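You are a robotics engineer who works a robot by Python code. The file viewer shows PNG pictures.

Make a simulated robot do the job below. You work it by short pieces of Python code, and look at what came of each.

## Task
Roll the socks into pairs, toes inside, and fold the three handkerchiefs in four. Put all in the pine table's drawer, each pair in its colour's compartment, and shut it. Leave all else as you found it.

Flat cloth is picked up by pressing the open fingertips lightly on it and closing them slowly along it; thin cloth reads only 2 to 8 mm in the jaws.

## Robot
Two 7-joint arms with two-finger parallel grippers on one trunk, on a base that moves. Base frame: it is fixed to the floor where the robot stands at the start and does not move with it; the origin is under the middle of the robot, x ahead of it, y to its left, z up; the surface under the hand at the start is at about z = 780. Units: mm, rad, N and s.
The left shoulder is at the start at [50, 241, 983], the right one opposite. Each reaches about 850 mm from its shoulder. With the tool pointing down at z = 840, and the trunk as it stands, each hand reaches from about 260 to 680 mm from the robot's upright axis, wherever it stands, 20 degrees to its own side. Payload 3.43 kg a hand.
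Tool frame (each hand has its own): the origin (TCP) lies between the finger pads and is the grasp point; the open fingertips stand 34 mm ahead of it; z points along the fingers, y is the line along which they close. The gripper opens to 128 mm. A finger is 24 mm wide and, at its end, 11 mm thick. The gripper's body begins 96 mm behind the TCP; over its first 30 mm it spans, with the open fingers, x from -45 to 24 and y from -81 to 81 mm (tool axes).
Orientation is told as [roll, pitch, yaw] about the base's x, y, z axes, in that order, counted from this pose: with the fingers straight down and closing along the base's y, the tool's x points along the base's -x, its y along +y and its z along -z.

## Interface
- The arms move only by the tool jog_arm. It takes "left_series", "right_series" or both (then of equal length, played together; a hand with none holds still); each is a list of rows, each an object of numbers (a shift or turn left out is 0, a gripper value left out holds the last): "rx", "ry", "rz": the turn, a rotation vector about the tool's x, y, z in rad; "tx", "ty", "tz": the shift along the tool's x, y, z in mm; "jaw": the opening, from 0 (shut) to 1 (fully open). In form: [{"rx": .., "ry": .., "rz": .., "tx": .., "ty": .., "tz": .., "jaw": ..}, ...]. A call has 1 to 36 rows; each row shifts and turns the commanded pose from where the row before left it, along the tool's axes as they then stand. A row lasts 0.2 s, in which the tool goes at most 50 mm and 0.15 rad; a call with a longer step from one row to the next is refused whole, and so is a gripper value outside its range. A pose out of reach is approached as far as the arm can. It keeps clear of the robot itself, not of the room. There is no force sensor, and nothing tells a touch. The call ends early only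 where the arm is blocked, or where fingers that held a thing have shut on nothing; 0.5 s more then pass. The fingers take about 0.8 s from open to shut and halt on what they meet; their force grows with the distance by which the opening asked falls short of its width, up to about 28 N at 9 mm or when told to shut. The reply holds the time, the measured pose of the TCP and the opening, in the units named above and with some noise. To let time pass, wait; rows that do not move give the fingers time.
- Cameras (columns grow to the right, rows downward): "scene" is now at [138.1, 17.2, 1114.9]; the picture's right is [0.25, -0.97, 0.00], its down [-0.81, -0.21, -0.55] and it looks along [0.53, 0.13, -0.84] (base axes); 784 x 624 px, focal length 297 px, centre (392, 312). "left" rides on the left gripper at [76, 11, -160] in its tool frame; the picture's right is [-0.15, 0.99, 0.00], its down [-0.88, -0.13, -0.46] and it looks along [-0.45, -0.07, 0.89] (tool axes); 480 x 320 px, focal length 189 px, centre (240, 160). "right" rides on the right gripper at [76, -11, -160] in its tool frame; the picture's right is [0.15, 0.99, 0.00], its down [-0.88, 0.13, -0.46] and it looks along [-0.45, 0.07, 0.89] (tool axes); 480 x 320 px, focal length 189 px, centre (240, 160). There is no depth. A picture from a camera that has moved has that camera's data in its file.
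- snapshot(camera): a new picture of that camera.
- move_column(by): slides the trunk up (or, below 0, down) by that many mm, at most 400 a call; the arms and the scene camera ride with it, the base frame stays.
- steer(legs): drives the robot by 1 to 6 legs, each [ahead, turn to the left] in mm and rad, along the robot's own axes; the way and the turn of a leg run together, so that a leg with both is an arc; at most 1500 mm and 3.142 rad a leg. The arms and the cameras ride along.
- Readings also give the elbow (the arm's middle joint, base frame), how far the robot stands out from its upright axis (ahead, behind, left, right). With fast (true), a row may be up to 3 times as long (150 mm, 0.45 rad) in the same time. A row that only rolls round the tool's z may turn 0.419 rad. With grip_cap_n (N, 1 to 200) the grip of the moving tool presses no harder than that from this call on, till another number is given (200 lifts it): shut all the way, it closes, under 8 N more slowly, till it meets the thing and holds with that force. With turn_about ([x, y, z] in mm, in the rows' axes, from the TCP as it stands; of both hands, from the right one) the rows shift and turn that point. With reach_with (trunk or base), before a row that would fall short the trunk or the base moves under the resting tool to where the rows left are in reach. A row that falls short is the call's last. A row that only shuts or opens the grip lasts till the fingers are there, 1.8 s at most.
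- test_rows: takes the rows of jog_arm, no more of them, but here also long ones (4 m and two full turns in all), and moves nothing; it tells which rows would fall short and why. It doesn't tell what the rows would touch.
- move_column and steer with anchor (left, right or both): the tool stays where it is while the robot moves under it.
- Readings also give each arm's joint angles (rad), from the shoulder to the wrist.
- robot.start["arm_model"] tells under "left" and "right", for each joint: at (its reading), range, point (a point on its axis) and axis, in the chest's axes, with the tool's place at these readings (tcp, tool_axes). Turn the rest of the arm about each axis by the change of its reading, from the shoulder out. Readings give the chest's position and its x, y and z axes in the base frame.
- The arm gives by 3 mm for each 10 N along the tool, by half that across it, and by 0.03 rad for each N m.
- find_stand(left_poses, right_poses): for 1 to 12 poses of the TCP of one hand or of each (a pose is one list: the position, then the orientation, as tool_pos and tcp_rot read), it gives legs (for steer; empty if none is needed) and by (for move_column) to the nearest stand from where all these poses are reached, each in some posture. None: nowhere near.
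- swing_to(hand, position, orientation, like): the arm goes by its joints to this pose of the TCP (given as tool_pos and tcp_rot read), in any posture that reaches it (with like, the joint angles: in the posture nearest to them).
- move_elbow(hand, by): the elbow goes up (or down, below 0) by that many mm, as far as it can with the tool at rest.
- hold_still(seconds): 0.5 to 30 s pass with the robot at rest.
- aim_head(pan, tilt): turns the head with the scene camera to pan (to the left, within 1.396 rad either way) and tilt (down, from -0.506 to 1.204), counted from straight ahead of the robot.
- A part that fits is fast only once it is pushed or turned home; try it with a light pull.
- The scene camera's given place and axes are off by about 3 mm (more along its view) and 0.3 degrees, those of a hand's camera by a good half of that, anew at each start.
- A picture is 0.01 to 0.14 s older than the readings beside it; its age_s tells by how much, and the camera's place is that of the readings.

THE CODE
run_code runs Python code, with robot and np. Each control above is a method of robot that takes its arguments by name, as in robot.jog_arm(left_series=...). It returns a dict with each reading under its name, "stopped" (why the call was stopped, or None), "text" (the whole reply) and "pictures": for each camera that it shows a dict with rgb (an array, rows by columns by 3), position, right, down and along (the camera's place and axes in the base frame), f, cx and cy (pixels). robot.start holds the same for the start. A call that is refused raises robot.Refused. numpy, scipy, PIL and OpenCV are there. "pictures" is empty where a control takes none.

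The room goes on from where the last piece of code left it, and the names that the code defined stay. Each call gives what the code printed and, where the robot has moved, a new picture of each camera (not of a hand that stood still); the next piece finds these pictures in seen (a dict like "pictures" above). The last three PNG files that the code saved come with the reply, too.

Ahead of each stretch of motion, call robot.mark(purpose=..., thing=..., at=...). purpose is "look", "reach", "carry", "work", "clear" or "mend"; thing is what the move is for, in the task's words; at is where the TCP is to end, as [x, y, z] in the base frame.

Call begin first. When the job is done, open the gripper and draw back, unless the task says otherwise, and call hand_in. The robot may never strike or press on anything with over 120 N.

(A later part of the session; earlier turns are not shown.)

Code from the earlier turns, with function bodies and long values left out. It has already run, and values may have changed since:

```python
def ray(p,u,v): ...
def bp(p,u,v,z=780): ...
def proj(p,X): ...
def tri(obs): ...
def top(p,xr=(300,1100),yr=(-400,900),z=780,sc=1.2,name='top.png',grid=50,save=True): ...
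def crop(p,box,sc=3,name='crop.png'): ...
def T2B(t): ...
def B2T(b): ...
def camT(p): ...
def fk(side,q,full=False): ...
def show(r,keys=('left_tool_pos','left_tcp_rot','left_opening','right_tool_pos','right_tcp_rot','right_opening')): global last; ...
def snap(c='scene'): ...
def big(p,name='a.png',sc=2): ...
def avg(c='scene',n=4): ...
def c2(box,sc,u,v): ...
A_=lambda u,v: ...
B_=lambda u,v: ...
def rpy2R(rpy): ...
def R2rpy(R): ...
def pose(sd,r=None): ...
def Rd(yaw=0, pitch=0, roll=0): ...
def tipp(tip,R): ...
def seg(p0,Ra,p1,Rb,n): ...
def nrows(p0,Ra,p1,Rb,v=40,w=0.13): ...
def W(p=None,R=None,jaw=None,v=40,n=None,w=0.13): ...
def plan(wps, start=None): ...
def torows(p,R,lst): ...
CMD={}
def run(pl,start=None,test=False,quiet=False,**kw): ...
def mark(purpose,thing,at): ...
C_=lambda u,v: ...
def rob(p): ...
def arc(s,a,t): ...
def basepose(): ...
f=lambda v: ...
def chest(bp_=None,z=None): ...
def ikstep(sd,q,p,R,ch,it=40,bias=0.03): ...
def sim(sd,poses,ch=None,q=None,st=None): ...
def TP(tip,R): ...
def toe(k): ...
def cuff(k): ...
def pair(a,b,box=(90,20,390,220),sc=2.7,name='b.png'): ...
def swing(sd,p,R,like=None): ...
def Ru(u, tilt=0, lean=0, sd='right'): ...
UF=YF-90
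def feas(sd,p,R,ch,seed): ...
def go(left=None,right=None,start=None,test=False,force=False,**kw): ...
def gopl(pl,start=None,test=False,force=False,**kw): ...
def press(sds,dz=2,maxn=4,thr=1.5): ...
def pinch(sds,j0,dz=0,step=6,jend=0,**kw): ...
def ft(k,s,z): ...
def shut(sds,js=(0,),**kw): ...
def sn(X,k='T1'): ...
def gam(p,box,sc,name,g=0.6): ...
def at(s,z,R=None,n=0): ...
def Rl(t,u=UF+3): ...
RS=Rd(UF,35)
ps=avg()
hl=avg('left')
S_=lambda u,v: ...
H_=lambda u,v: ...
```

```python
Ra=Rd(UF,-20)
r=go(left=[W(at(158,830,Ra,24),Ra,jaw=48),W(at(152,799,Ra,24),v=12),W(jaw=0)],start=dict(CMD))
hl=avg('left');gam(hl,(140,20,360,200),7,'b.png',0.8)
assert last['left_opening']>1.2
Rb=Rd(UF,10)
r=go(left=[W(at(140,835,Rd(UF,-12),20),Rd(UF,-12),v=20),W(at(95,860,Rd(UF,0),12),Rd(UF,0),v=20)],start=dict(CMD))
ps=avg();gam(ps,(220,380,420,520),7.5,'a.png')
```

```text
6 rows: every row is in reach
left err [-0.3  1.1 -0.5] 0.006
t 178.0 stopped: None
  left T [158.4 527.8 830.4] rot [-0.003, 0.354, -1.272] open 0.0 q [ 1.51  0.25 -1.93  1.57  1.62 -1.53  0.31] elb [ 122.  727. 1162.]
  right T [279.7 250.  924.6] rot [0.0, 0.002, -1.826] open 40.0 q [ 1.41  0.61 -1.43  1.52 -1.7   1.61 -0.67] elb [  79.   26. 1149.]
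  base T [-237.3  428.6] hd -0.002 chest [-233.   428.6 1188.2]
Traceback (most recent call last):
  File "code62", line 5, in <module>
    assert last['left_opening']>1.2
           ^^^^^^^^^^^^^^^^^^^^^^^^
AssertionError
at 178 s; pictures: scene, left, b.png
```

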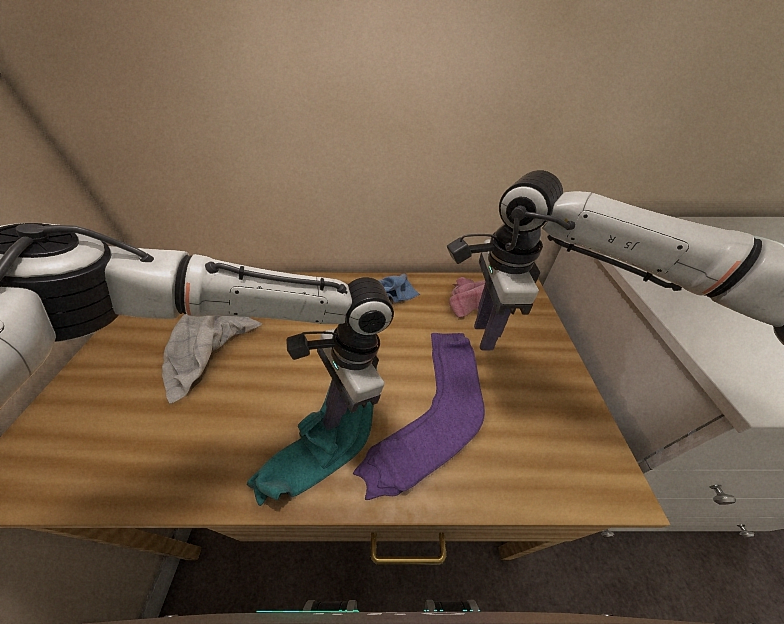

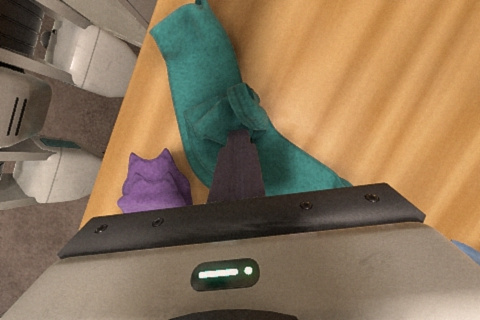

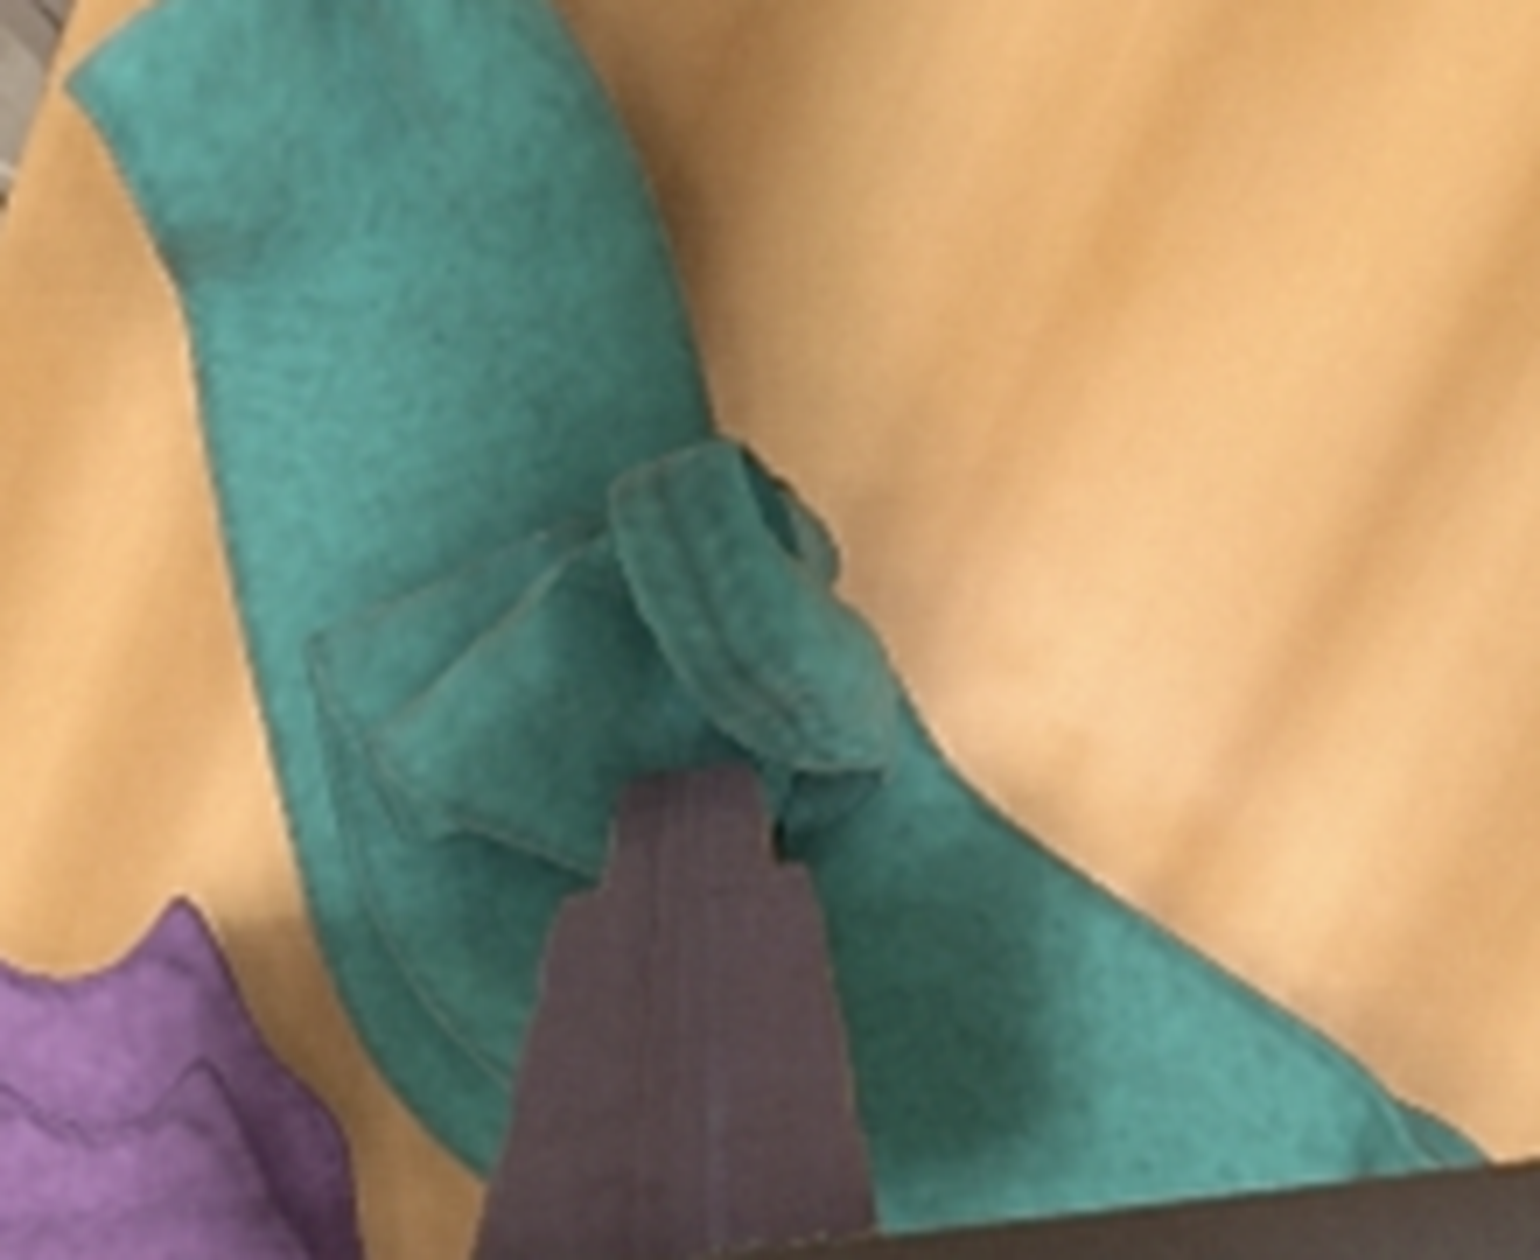

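```python
RS=Rd(UF-5,36)
mark('work','teal socks',at(12,788,RS,-8))
r=go(left=[W(at(150,835,Rd(UF,-10),20),Rd(UF,-10),jaw=40,v=25),W(at(70,835,Rd(UF,12),5),Rd(UF,12),jaw=70,v=30),W(at(14,808,RS,-8),RS,v=25),W(at(14,795,RS,-8),v=12)],start=dict(CMD))
ps=avg();gam(ps,(220,380,420,520),7.5,'a.png');hl=avg('left');gam(hl,(140,40,360,220),7,'b.png',0.8)
```

```text
12 rows: every row is in reach
left err [0.1 0.7 0.1] 0.005
t 180.9 stopped: None
  left T [ 43.6 655.4 822.6] rot [-0.003, -0.625, -1.353] open 70.4 q [ 1.32  1.59 -2.14  2.39  1.09 -0.43 -0.25] elb [-173.  979. 1175.]
  right T [279.7 250.  924.5] rot [0.0, 0.002, -1.826] open 40.0 q [ 1.41  0.61 -1.43  1.52 -1.7   1.61 -0.67] elb [  79.   26. 1149.]
  base T [-237.3  428.6] hd -0.002 chest [-233.   428.6 1188.3]
at 181 s; pictures: scene, left, a.png, b.png
```

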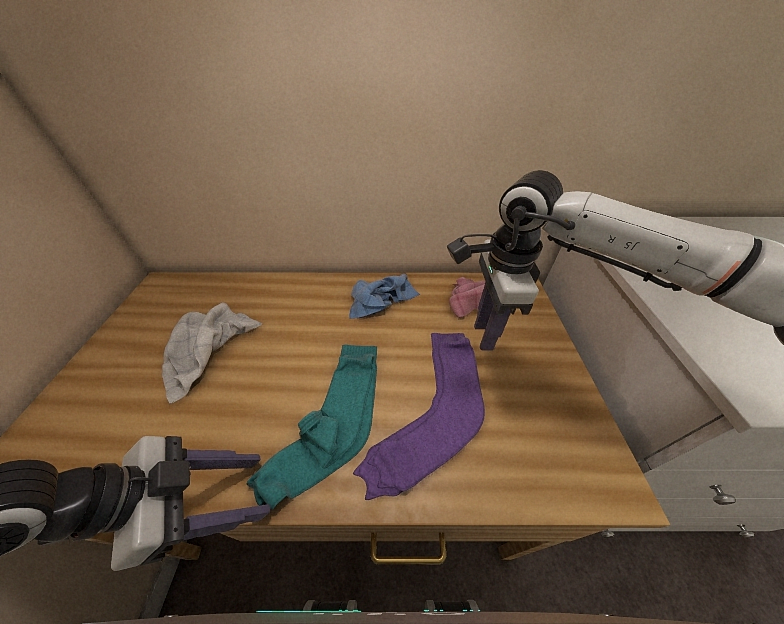

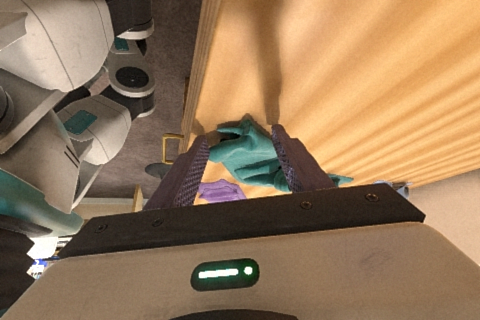

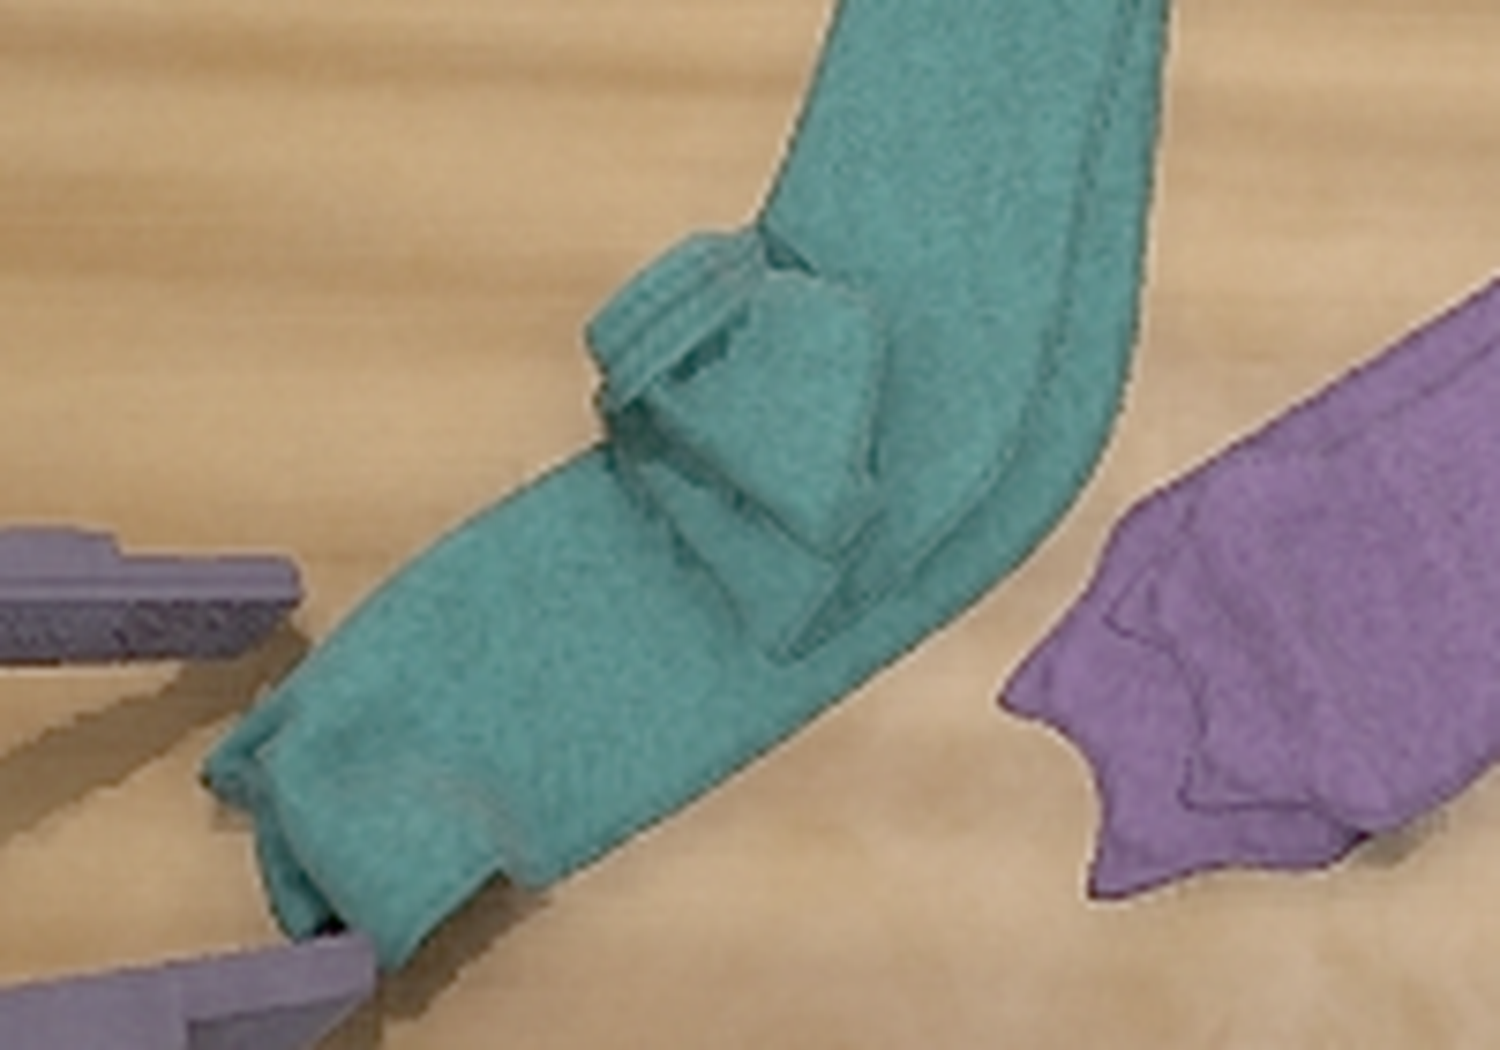

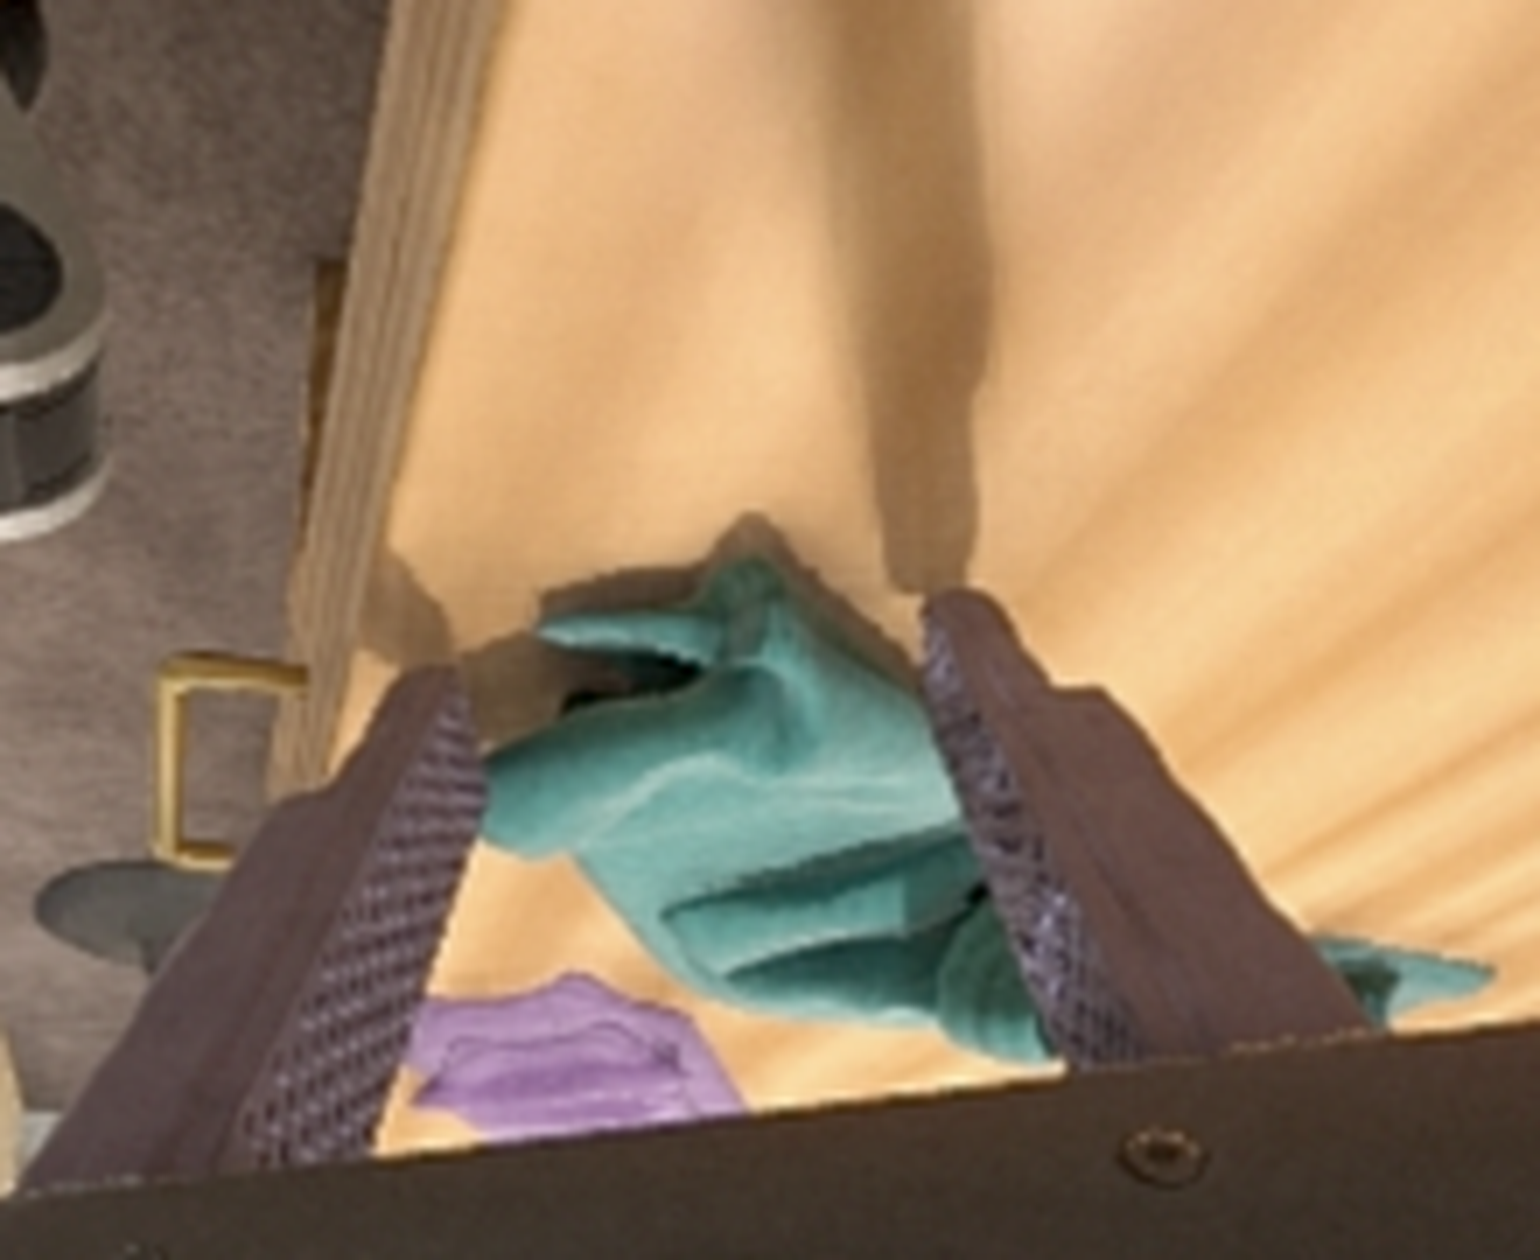

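```python
r=go(left=[W(at(13,788,RS,-8),v=8),W(jaw=0)],start=dict(CMD))
assert last['left_opening']>2
U2=UF-2
fl=[W(at(s,z,Rd(U2,p),n),Rd(U2,p),w=0.145,v=15) for s,z,p,n in((15,808,22,-7),(32,826,-5,-5),(58,828,-28,-3),(84,814,-42,0),(92,804,-44,0))]
r=go(left=fl,start=dict(CMD))
ps=avg();gam(ps,(220,380,420,520),7.5,'a.png');hl=avg('left');gam(hl,(140,40,360,220),7,'b.png',0.8)
```

```text
2 rows: every row is in reach
left err [-0.   0.6  0.8] 0.007
t 183.1 stopped: None
  left T [ 43.  656.2 816.3] rot [-0.003, -0.623, -1.353] open 4.9 q [ 1.31  1.58 -2.14  2.37  1.06 -0.41 -0.24] elb [-169.  979. 1174.]
  right T [279.7 250.  924.6] rot [0.0, 0.002, -1.826] open 40.0 q [ 1.41  0.61 -1.43  1.52 -1.7   1.61 -0.67] elb [  79.   26. 1149.]
  base T [-237.3  428.6] hd -0.002 chest [-233.   428.6 1188.3]
13 rows: every row is in reach
left err [-0.9  1.3  0.4] 0.009
t 186.2 stopped: None
  left T [111.4 555.7 828.9] rot [-0.002, 0.775, -1.302] open 4.4 q [ 1.45  0.05 -2.06  1.39  1.78 -1.8   0.3 ] elb [ 126.  666. 1143.]
  right T [279.4 250.3 924.9] rot [0.0, 0.002, -1.826] open 40.0 q [ 1.41  0.61 -1.43  1.52 -1.7   1.61 -0.67] elb [  78.   26. 1150.]
  base T [-237.4  428.7] hd -0.002 chest [-233.5  428.8 1189.4]
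at 186 s; pictures: scene, left, a.png, b.png
```

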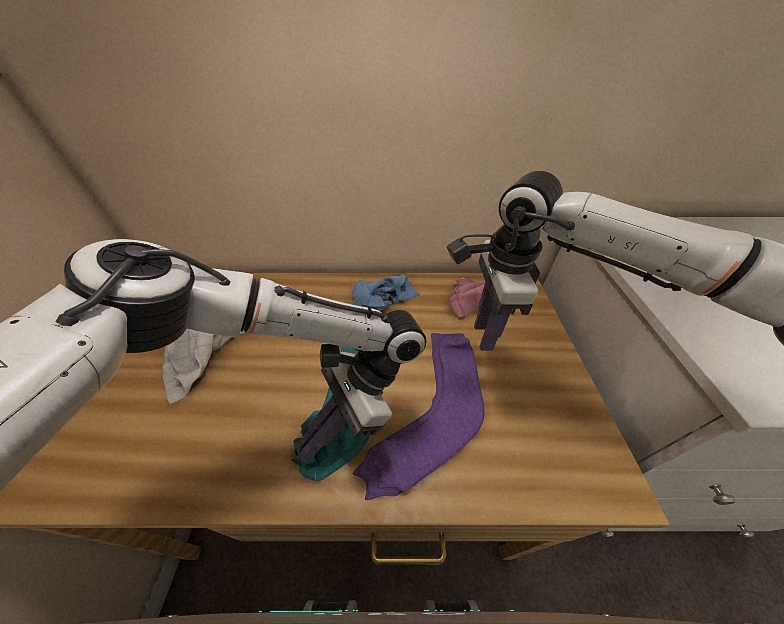

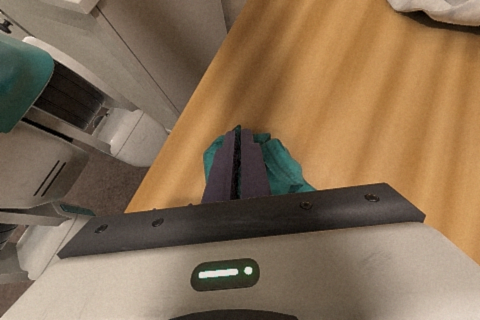

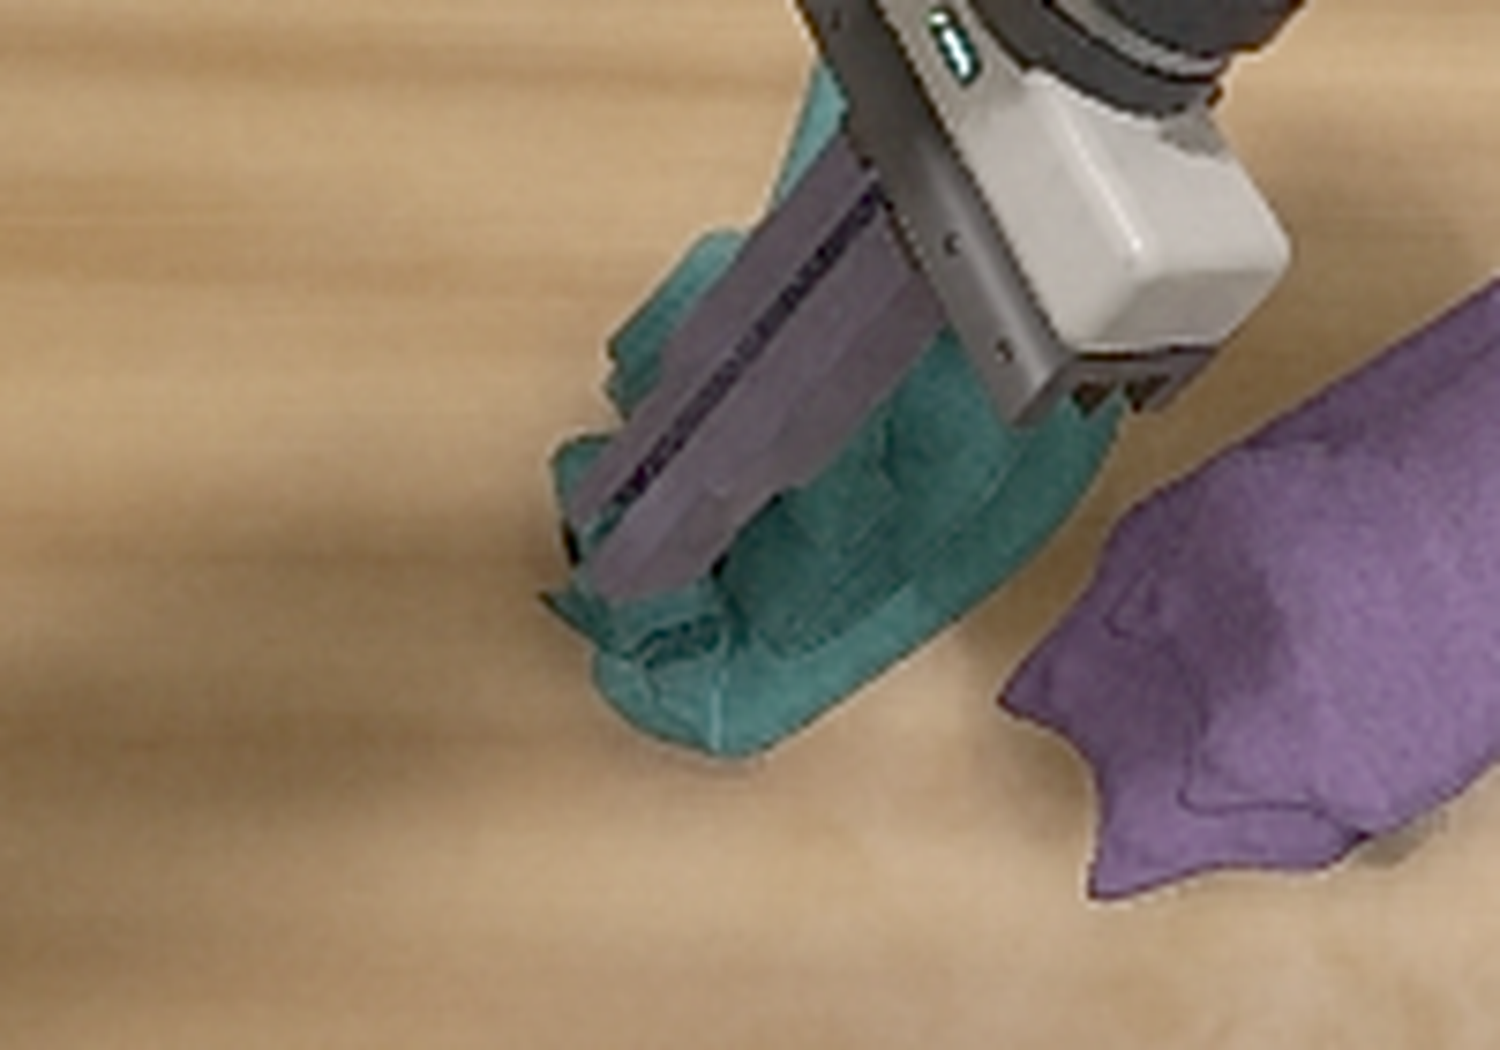

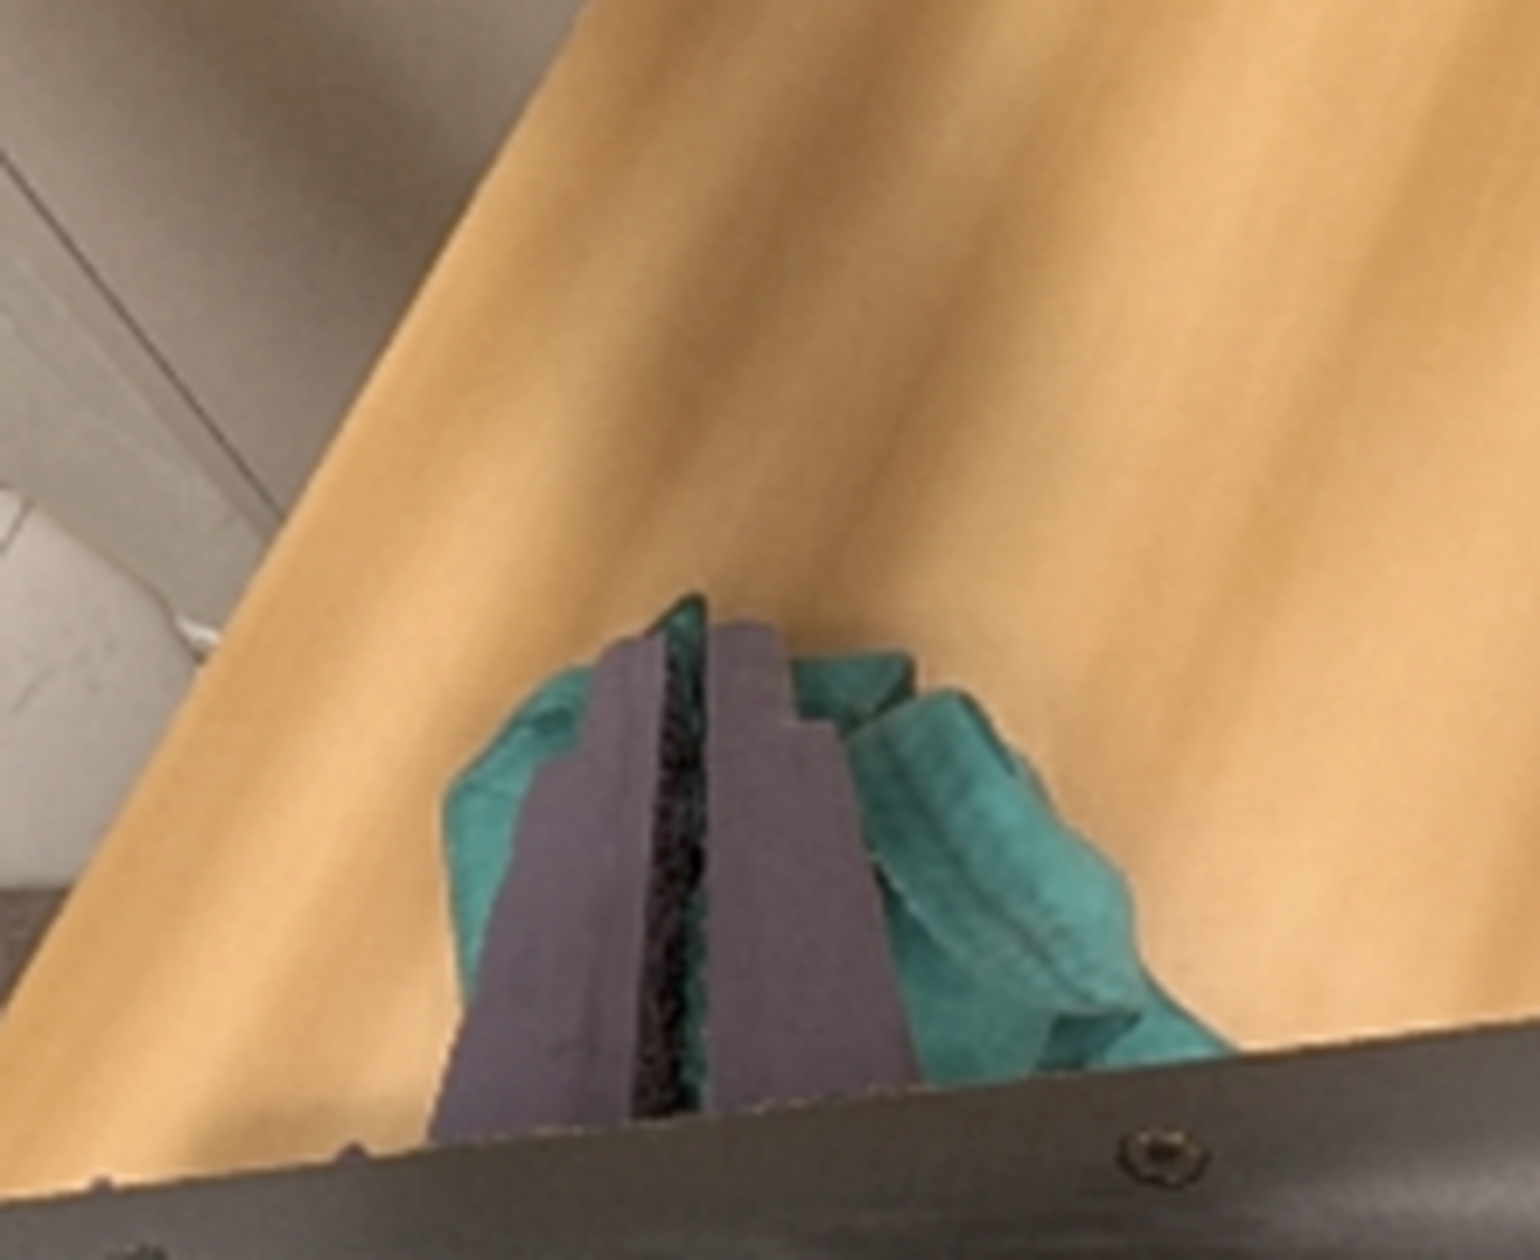

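```python
fl=[W(at(s,z,Rd(U2,p),n),Rd(U2,p),w=0.145,v=15) for s,z,p,n in((98,835,-42,4),(125,845,-44,8),(150,832,-46,10),(158,820,-46,10))]
r=go(left=fl,start=dict(CMD))
ps=avg();gam(ps,(220,380,420,520),7.5,'a.png');hl=avg('left');gam(hl,(140,40,360,220),7,'b.png',0.8)
```

```text
8 rows: every row is in reach
left err [-0.4  1.2 -0.7] 0.007
t 188.3 stopped: None
  left T [155.6 504.1 842.9] rot [0.007, 0.808, -1.3] open 4.4 q [ 1.44 -0.19 -2.09  0.98  1.83 -1.9   0.11] elb [ 115.  594. 1141.]
  right T [279.6 250.2 924.7] rot [0.0, 0.002, -1.826] open 40.0 q [ 1.41  0.61 -1.43  1.52 -1.7   1.61 -0.67] elb [  78.   26. 1150.]
  base T [-237.3  428.6] hd -0.002 chest [-233.2  428.7 1189.7]
at 188 s; pictures: scene, left, a.png, b.png
```

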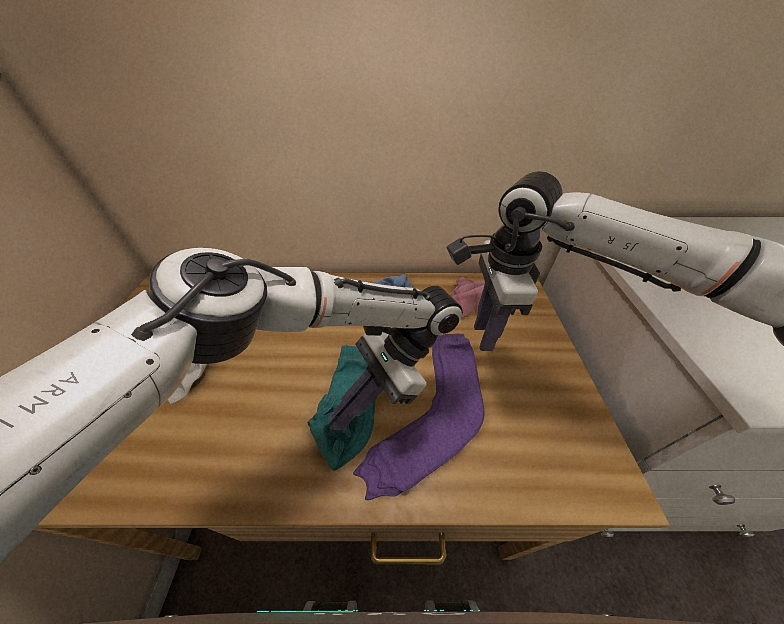

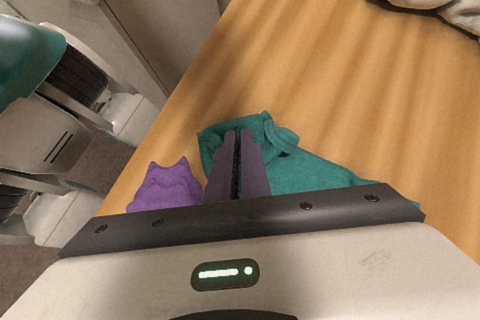

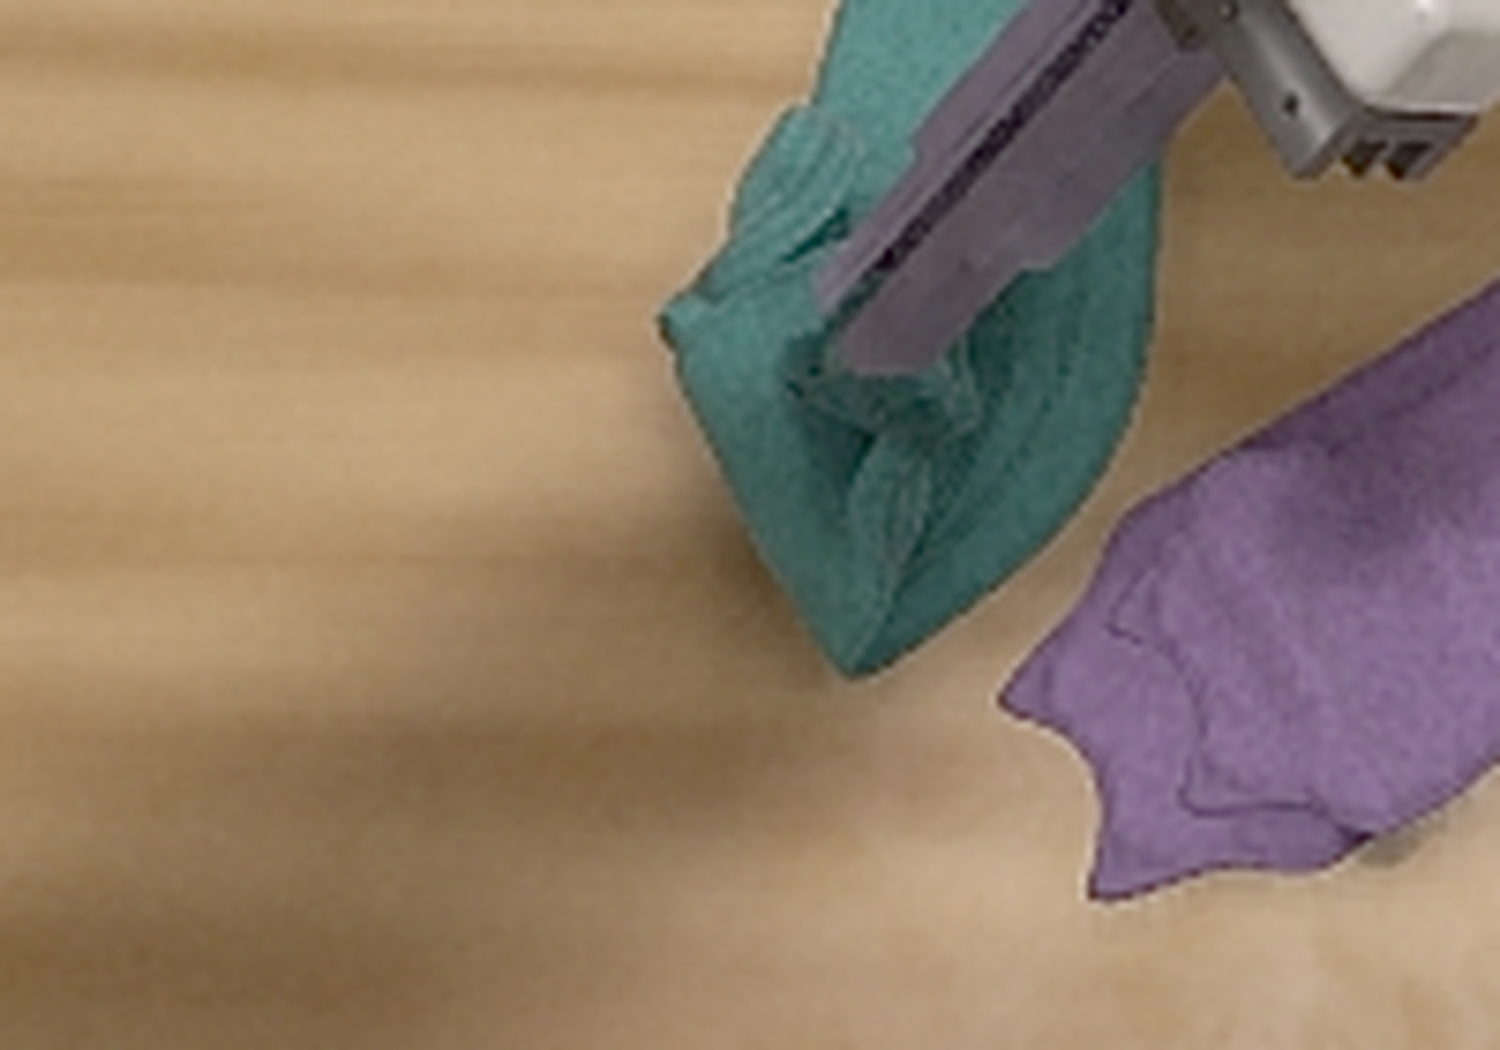

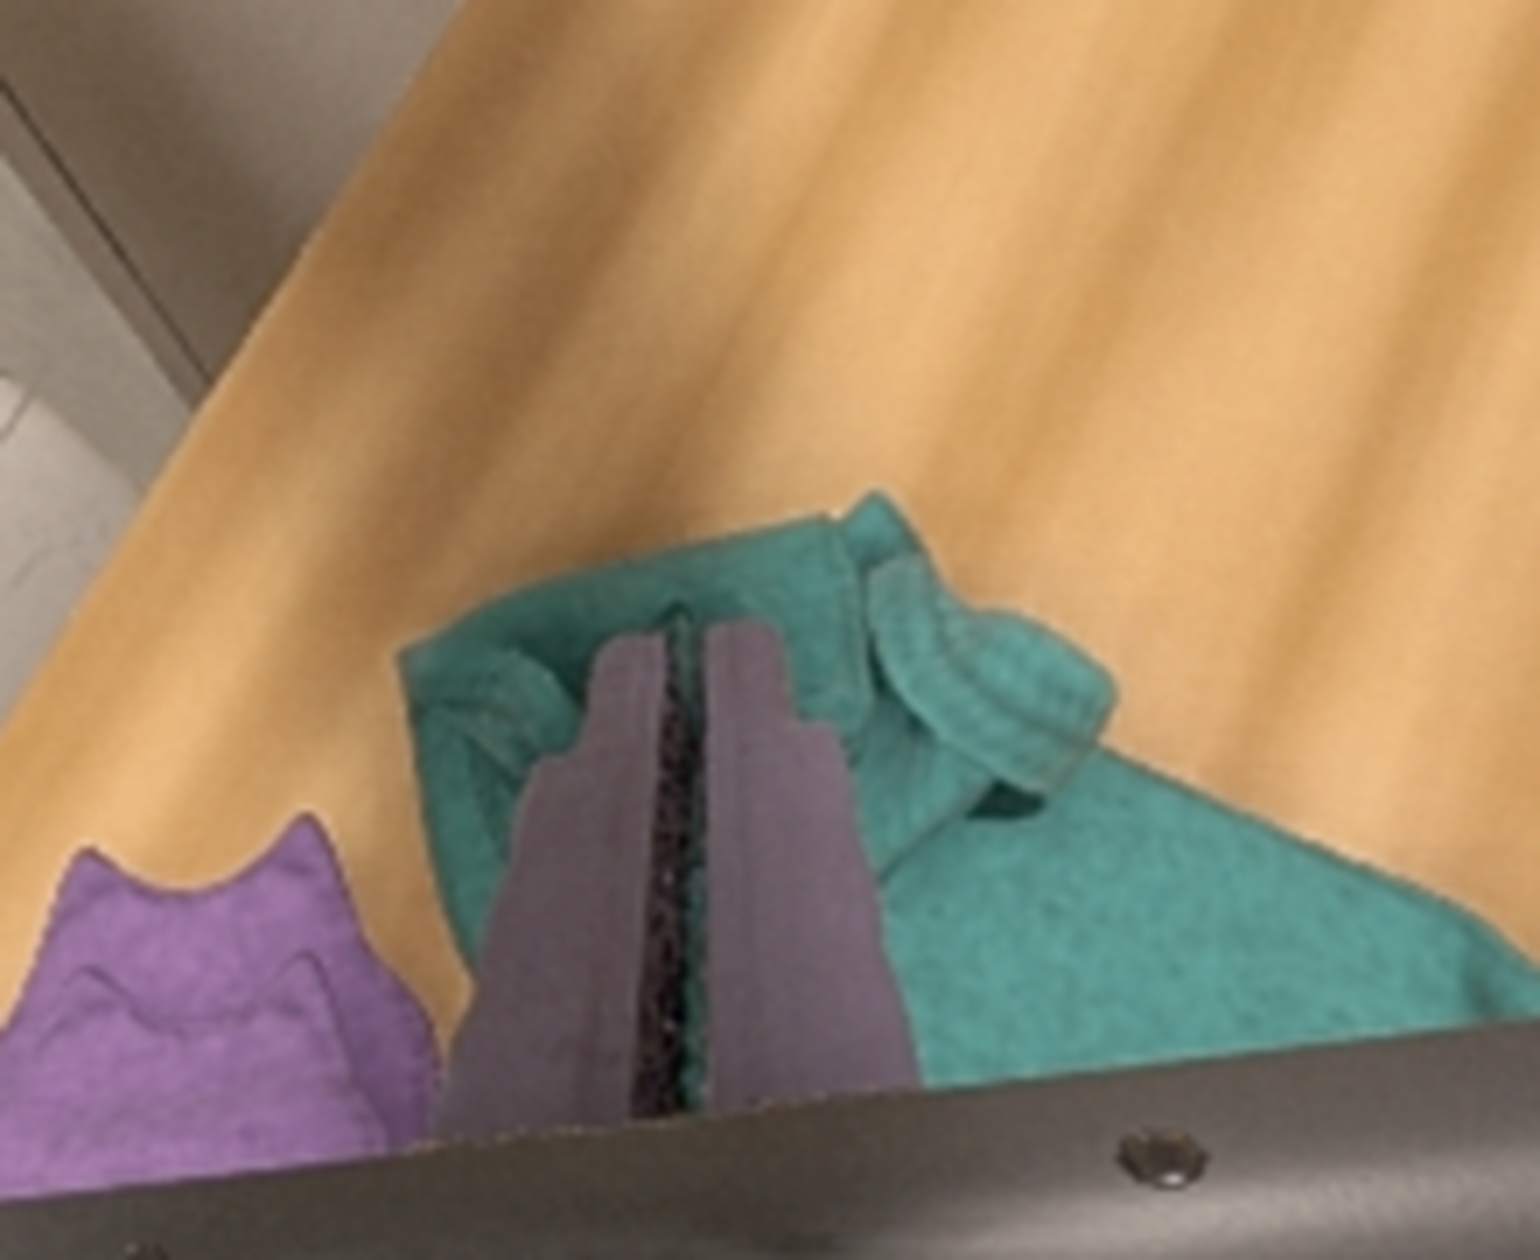

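```python
RE=Rd(U2,-46)
fl=[W(at(166,815,RE,11),RE,v=10),W(at(170,815,RE,11),RE,jaw=40),W(at(184,817,RE,12),RE,jaw=50,n=3),W(at(190,855,Rd(U2,-30),12),Rd(U2,-30),v=25)]
r=go(left=fl,start=dict(CMD),quiet=True)
RF=Ru(UF+8,10,0,'left')
r=go(left=[W(at(135,845,RF,14),RF,jaw=70,w=0.148)],start=dict(CMD))
ps=avg();gam(ps,(260,370,420,500),9,'a.png');hl=avg('left');gam(hl,(140,40,360,220),7,'b.png',0.8)
```

```text
8 rows: every row is in reach
13 rows: every row is in reach
left err [ 0.6  0.4 -0.5] 0.006
t 193.5 stopped: None
  left T [132.  550.7 878. ] rot [-0.169, -0.002, 0.442] open 69.5 q [ 1.76  0.7  -2.06  2.21  1.35 -1.05  2.24] elb [  64.  855. 1225.]
  right T [279.8 249.9 924.6] rot [0.0, 0.002, -1.826] open 40.0 q [ 1.41  0.61 -1.43  1.52 -1.7   1.61 -0.67] elb [  78.   26. 1150.]
  base T [-237.3  428.6] hd -0.002 chest [-232.9  428.6 1188.3]
at 193 s; pictures: scene, left, a.png, b.png
```

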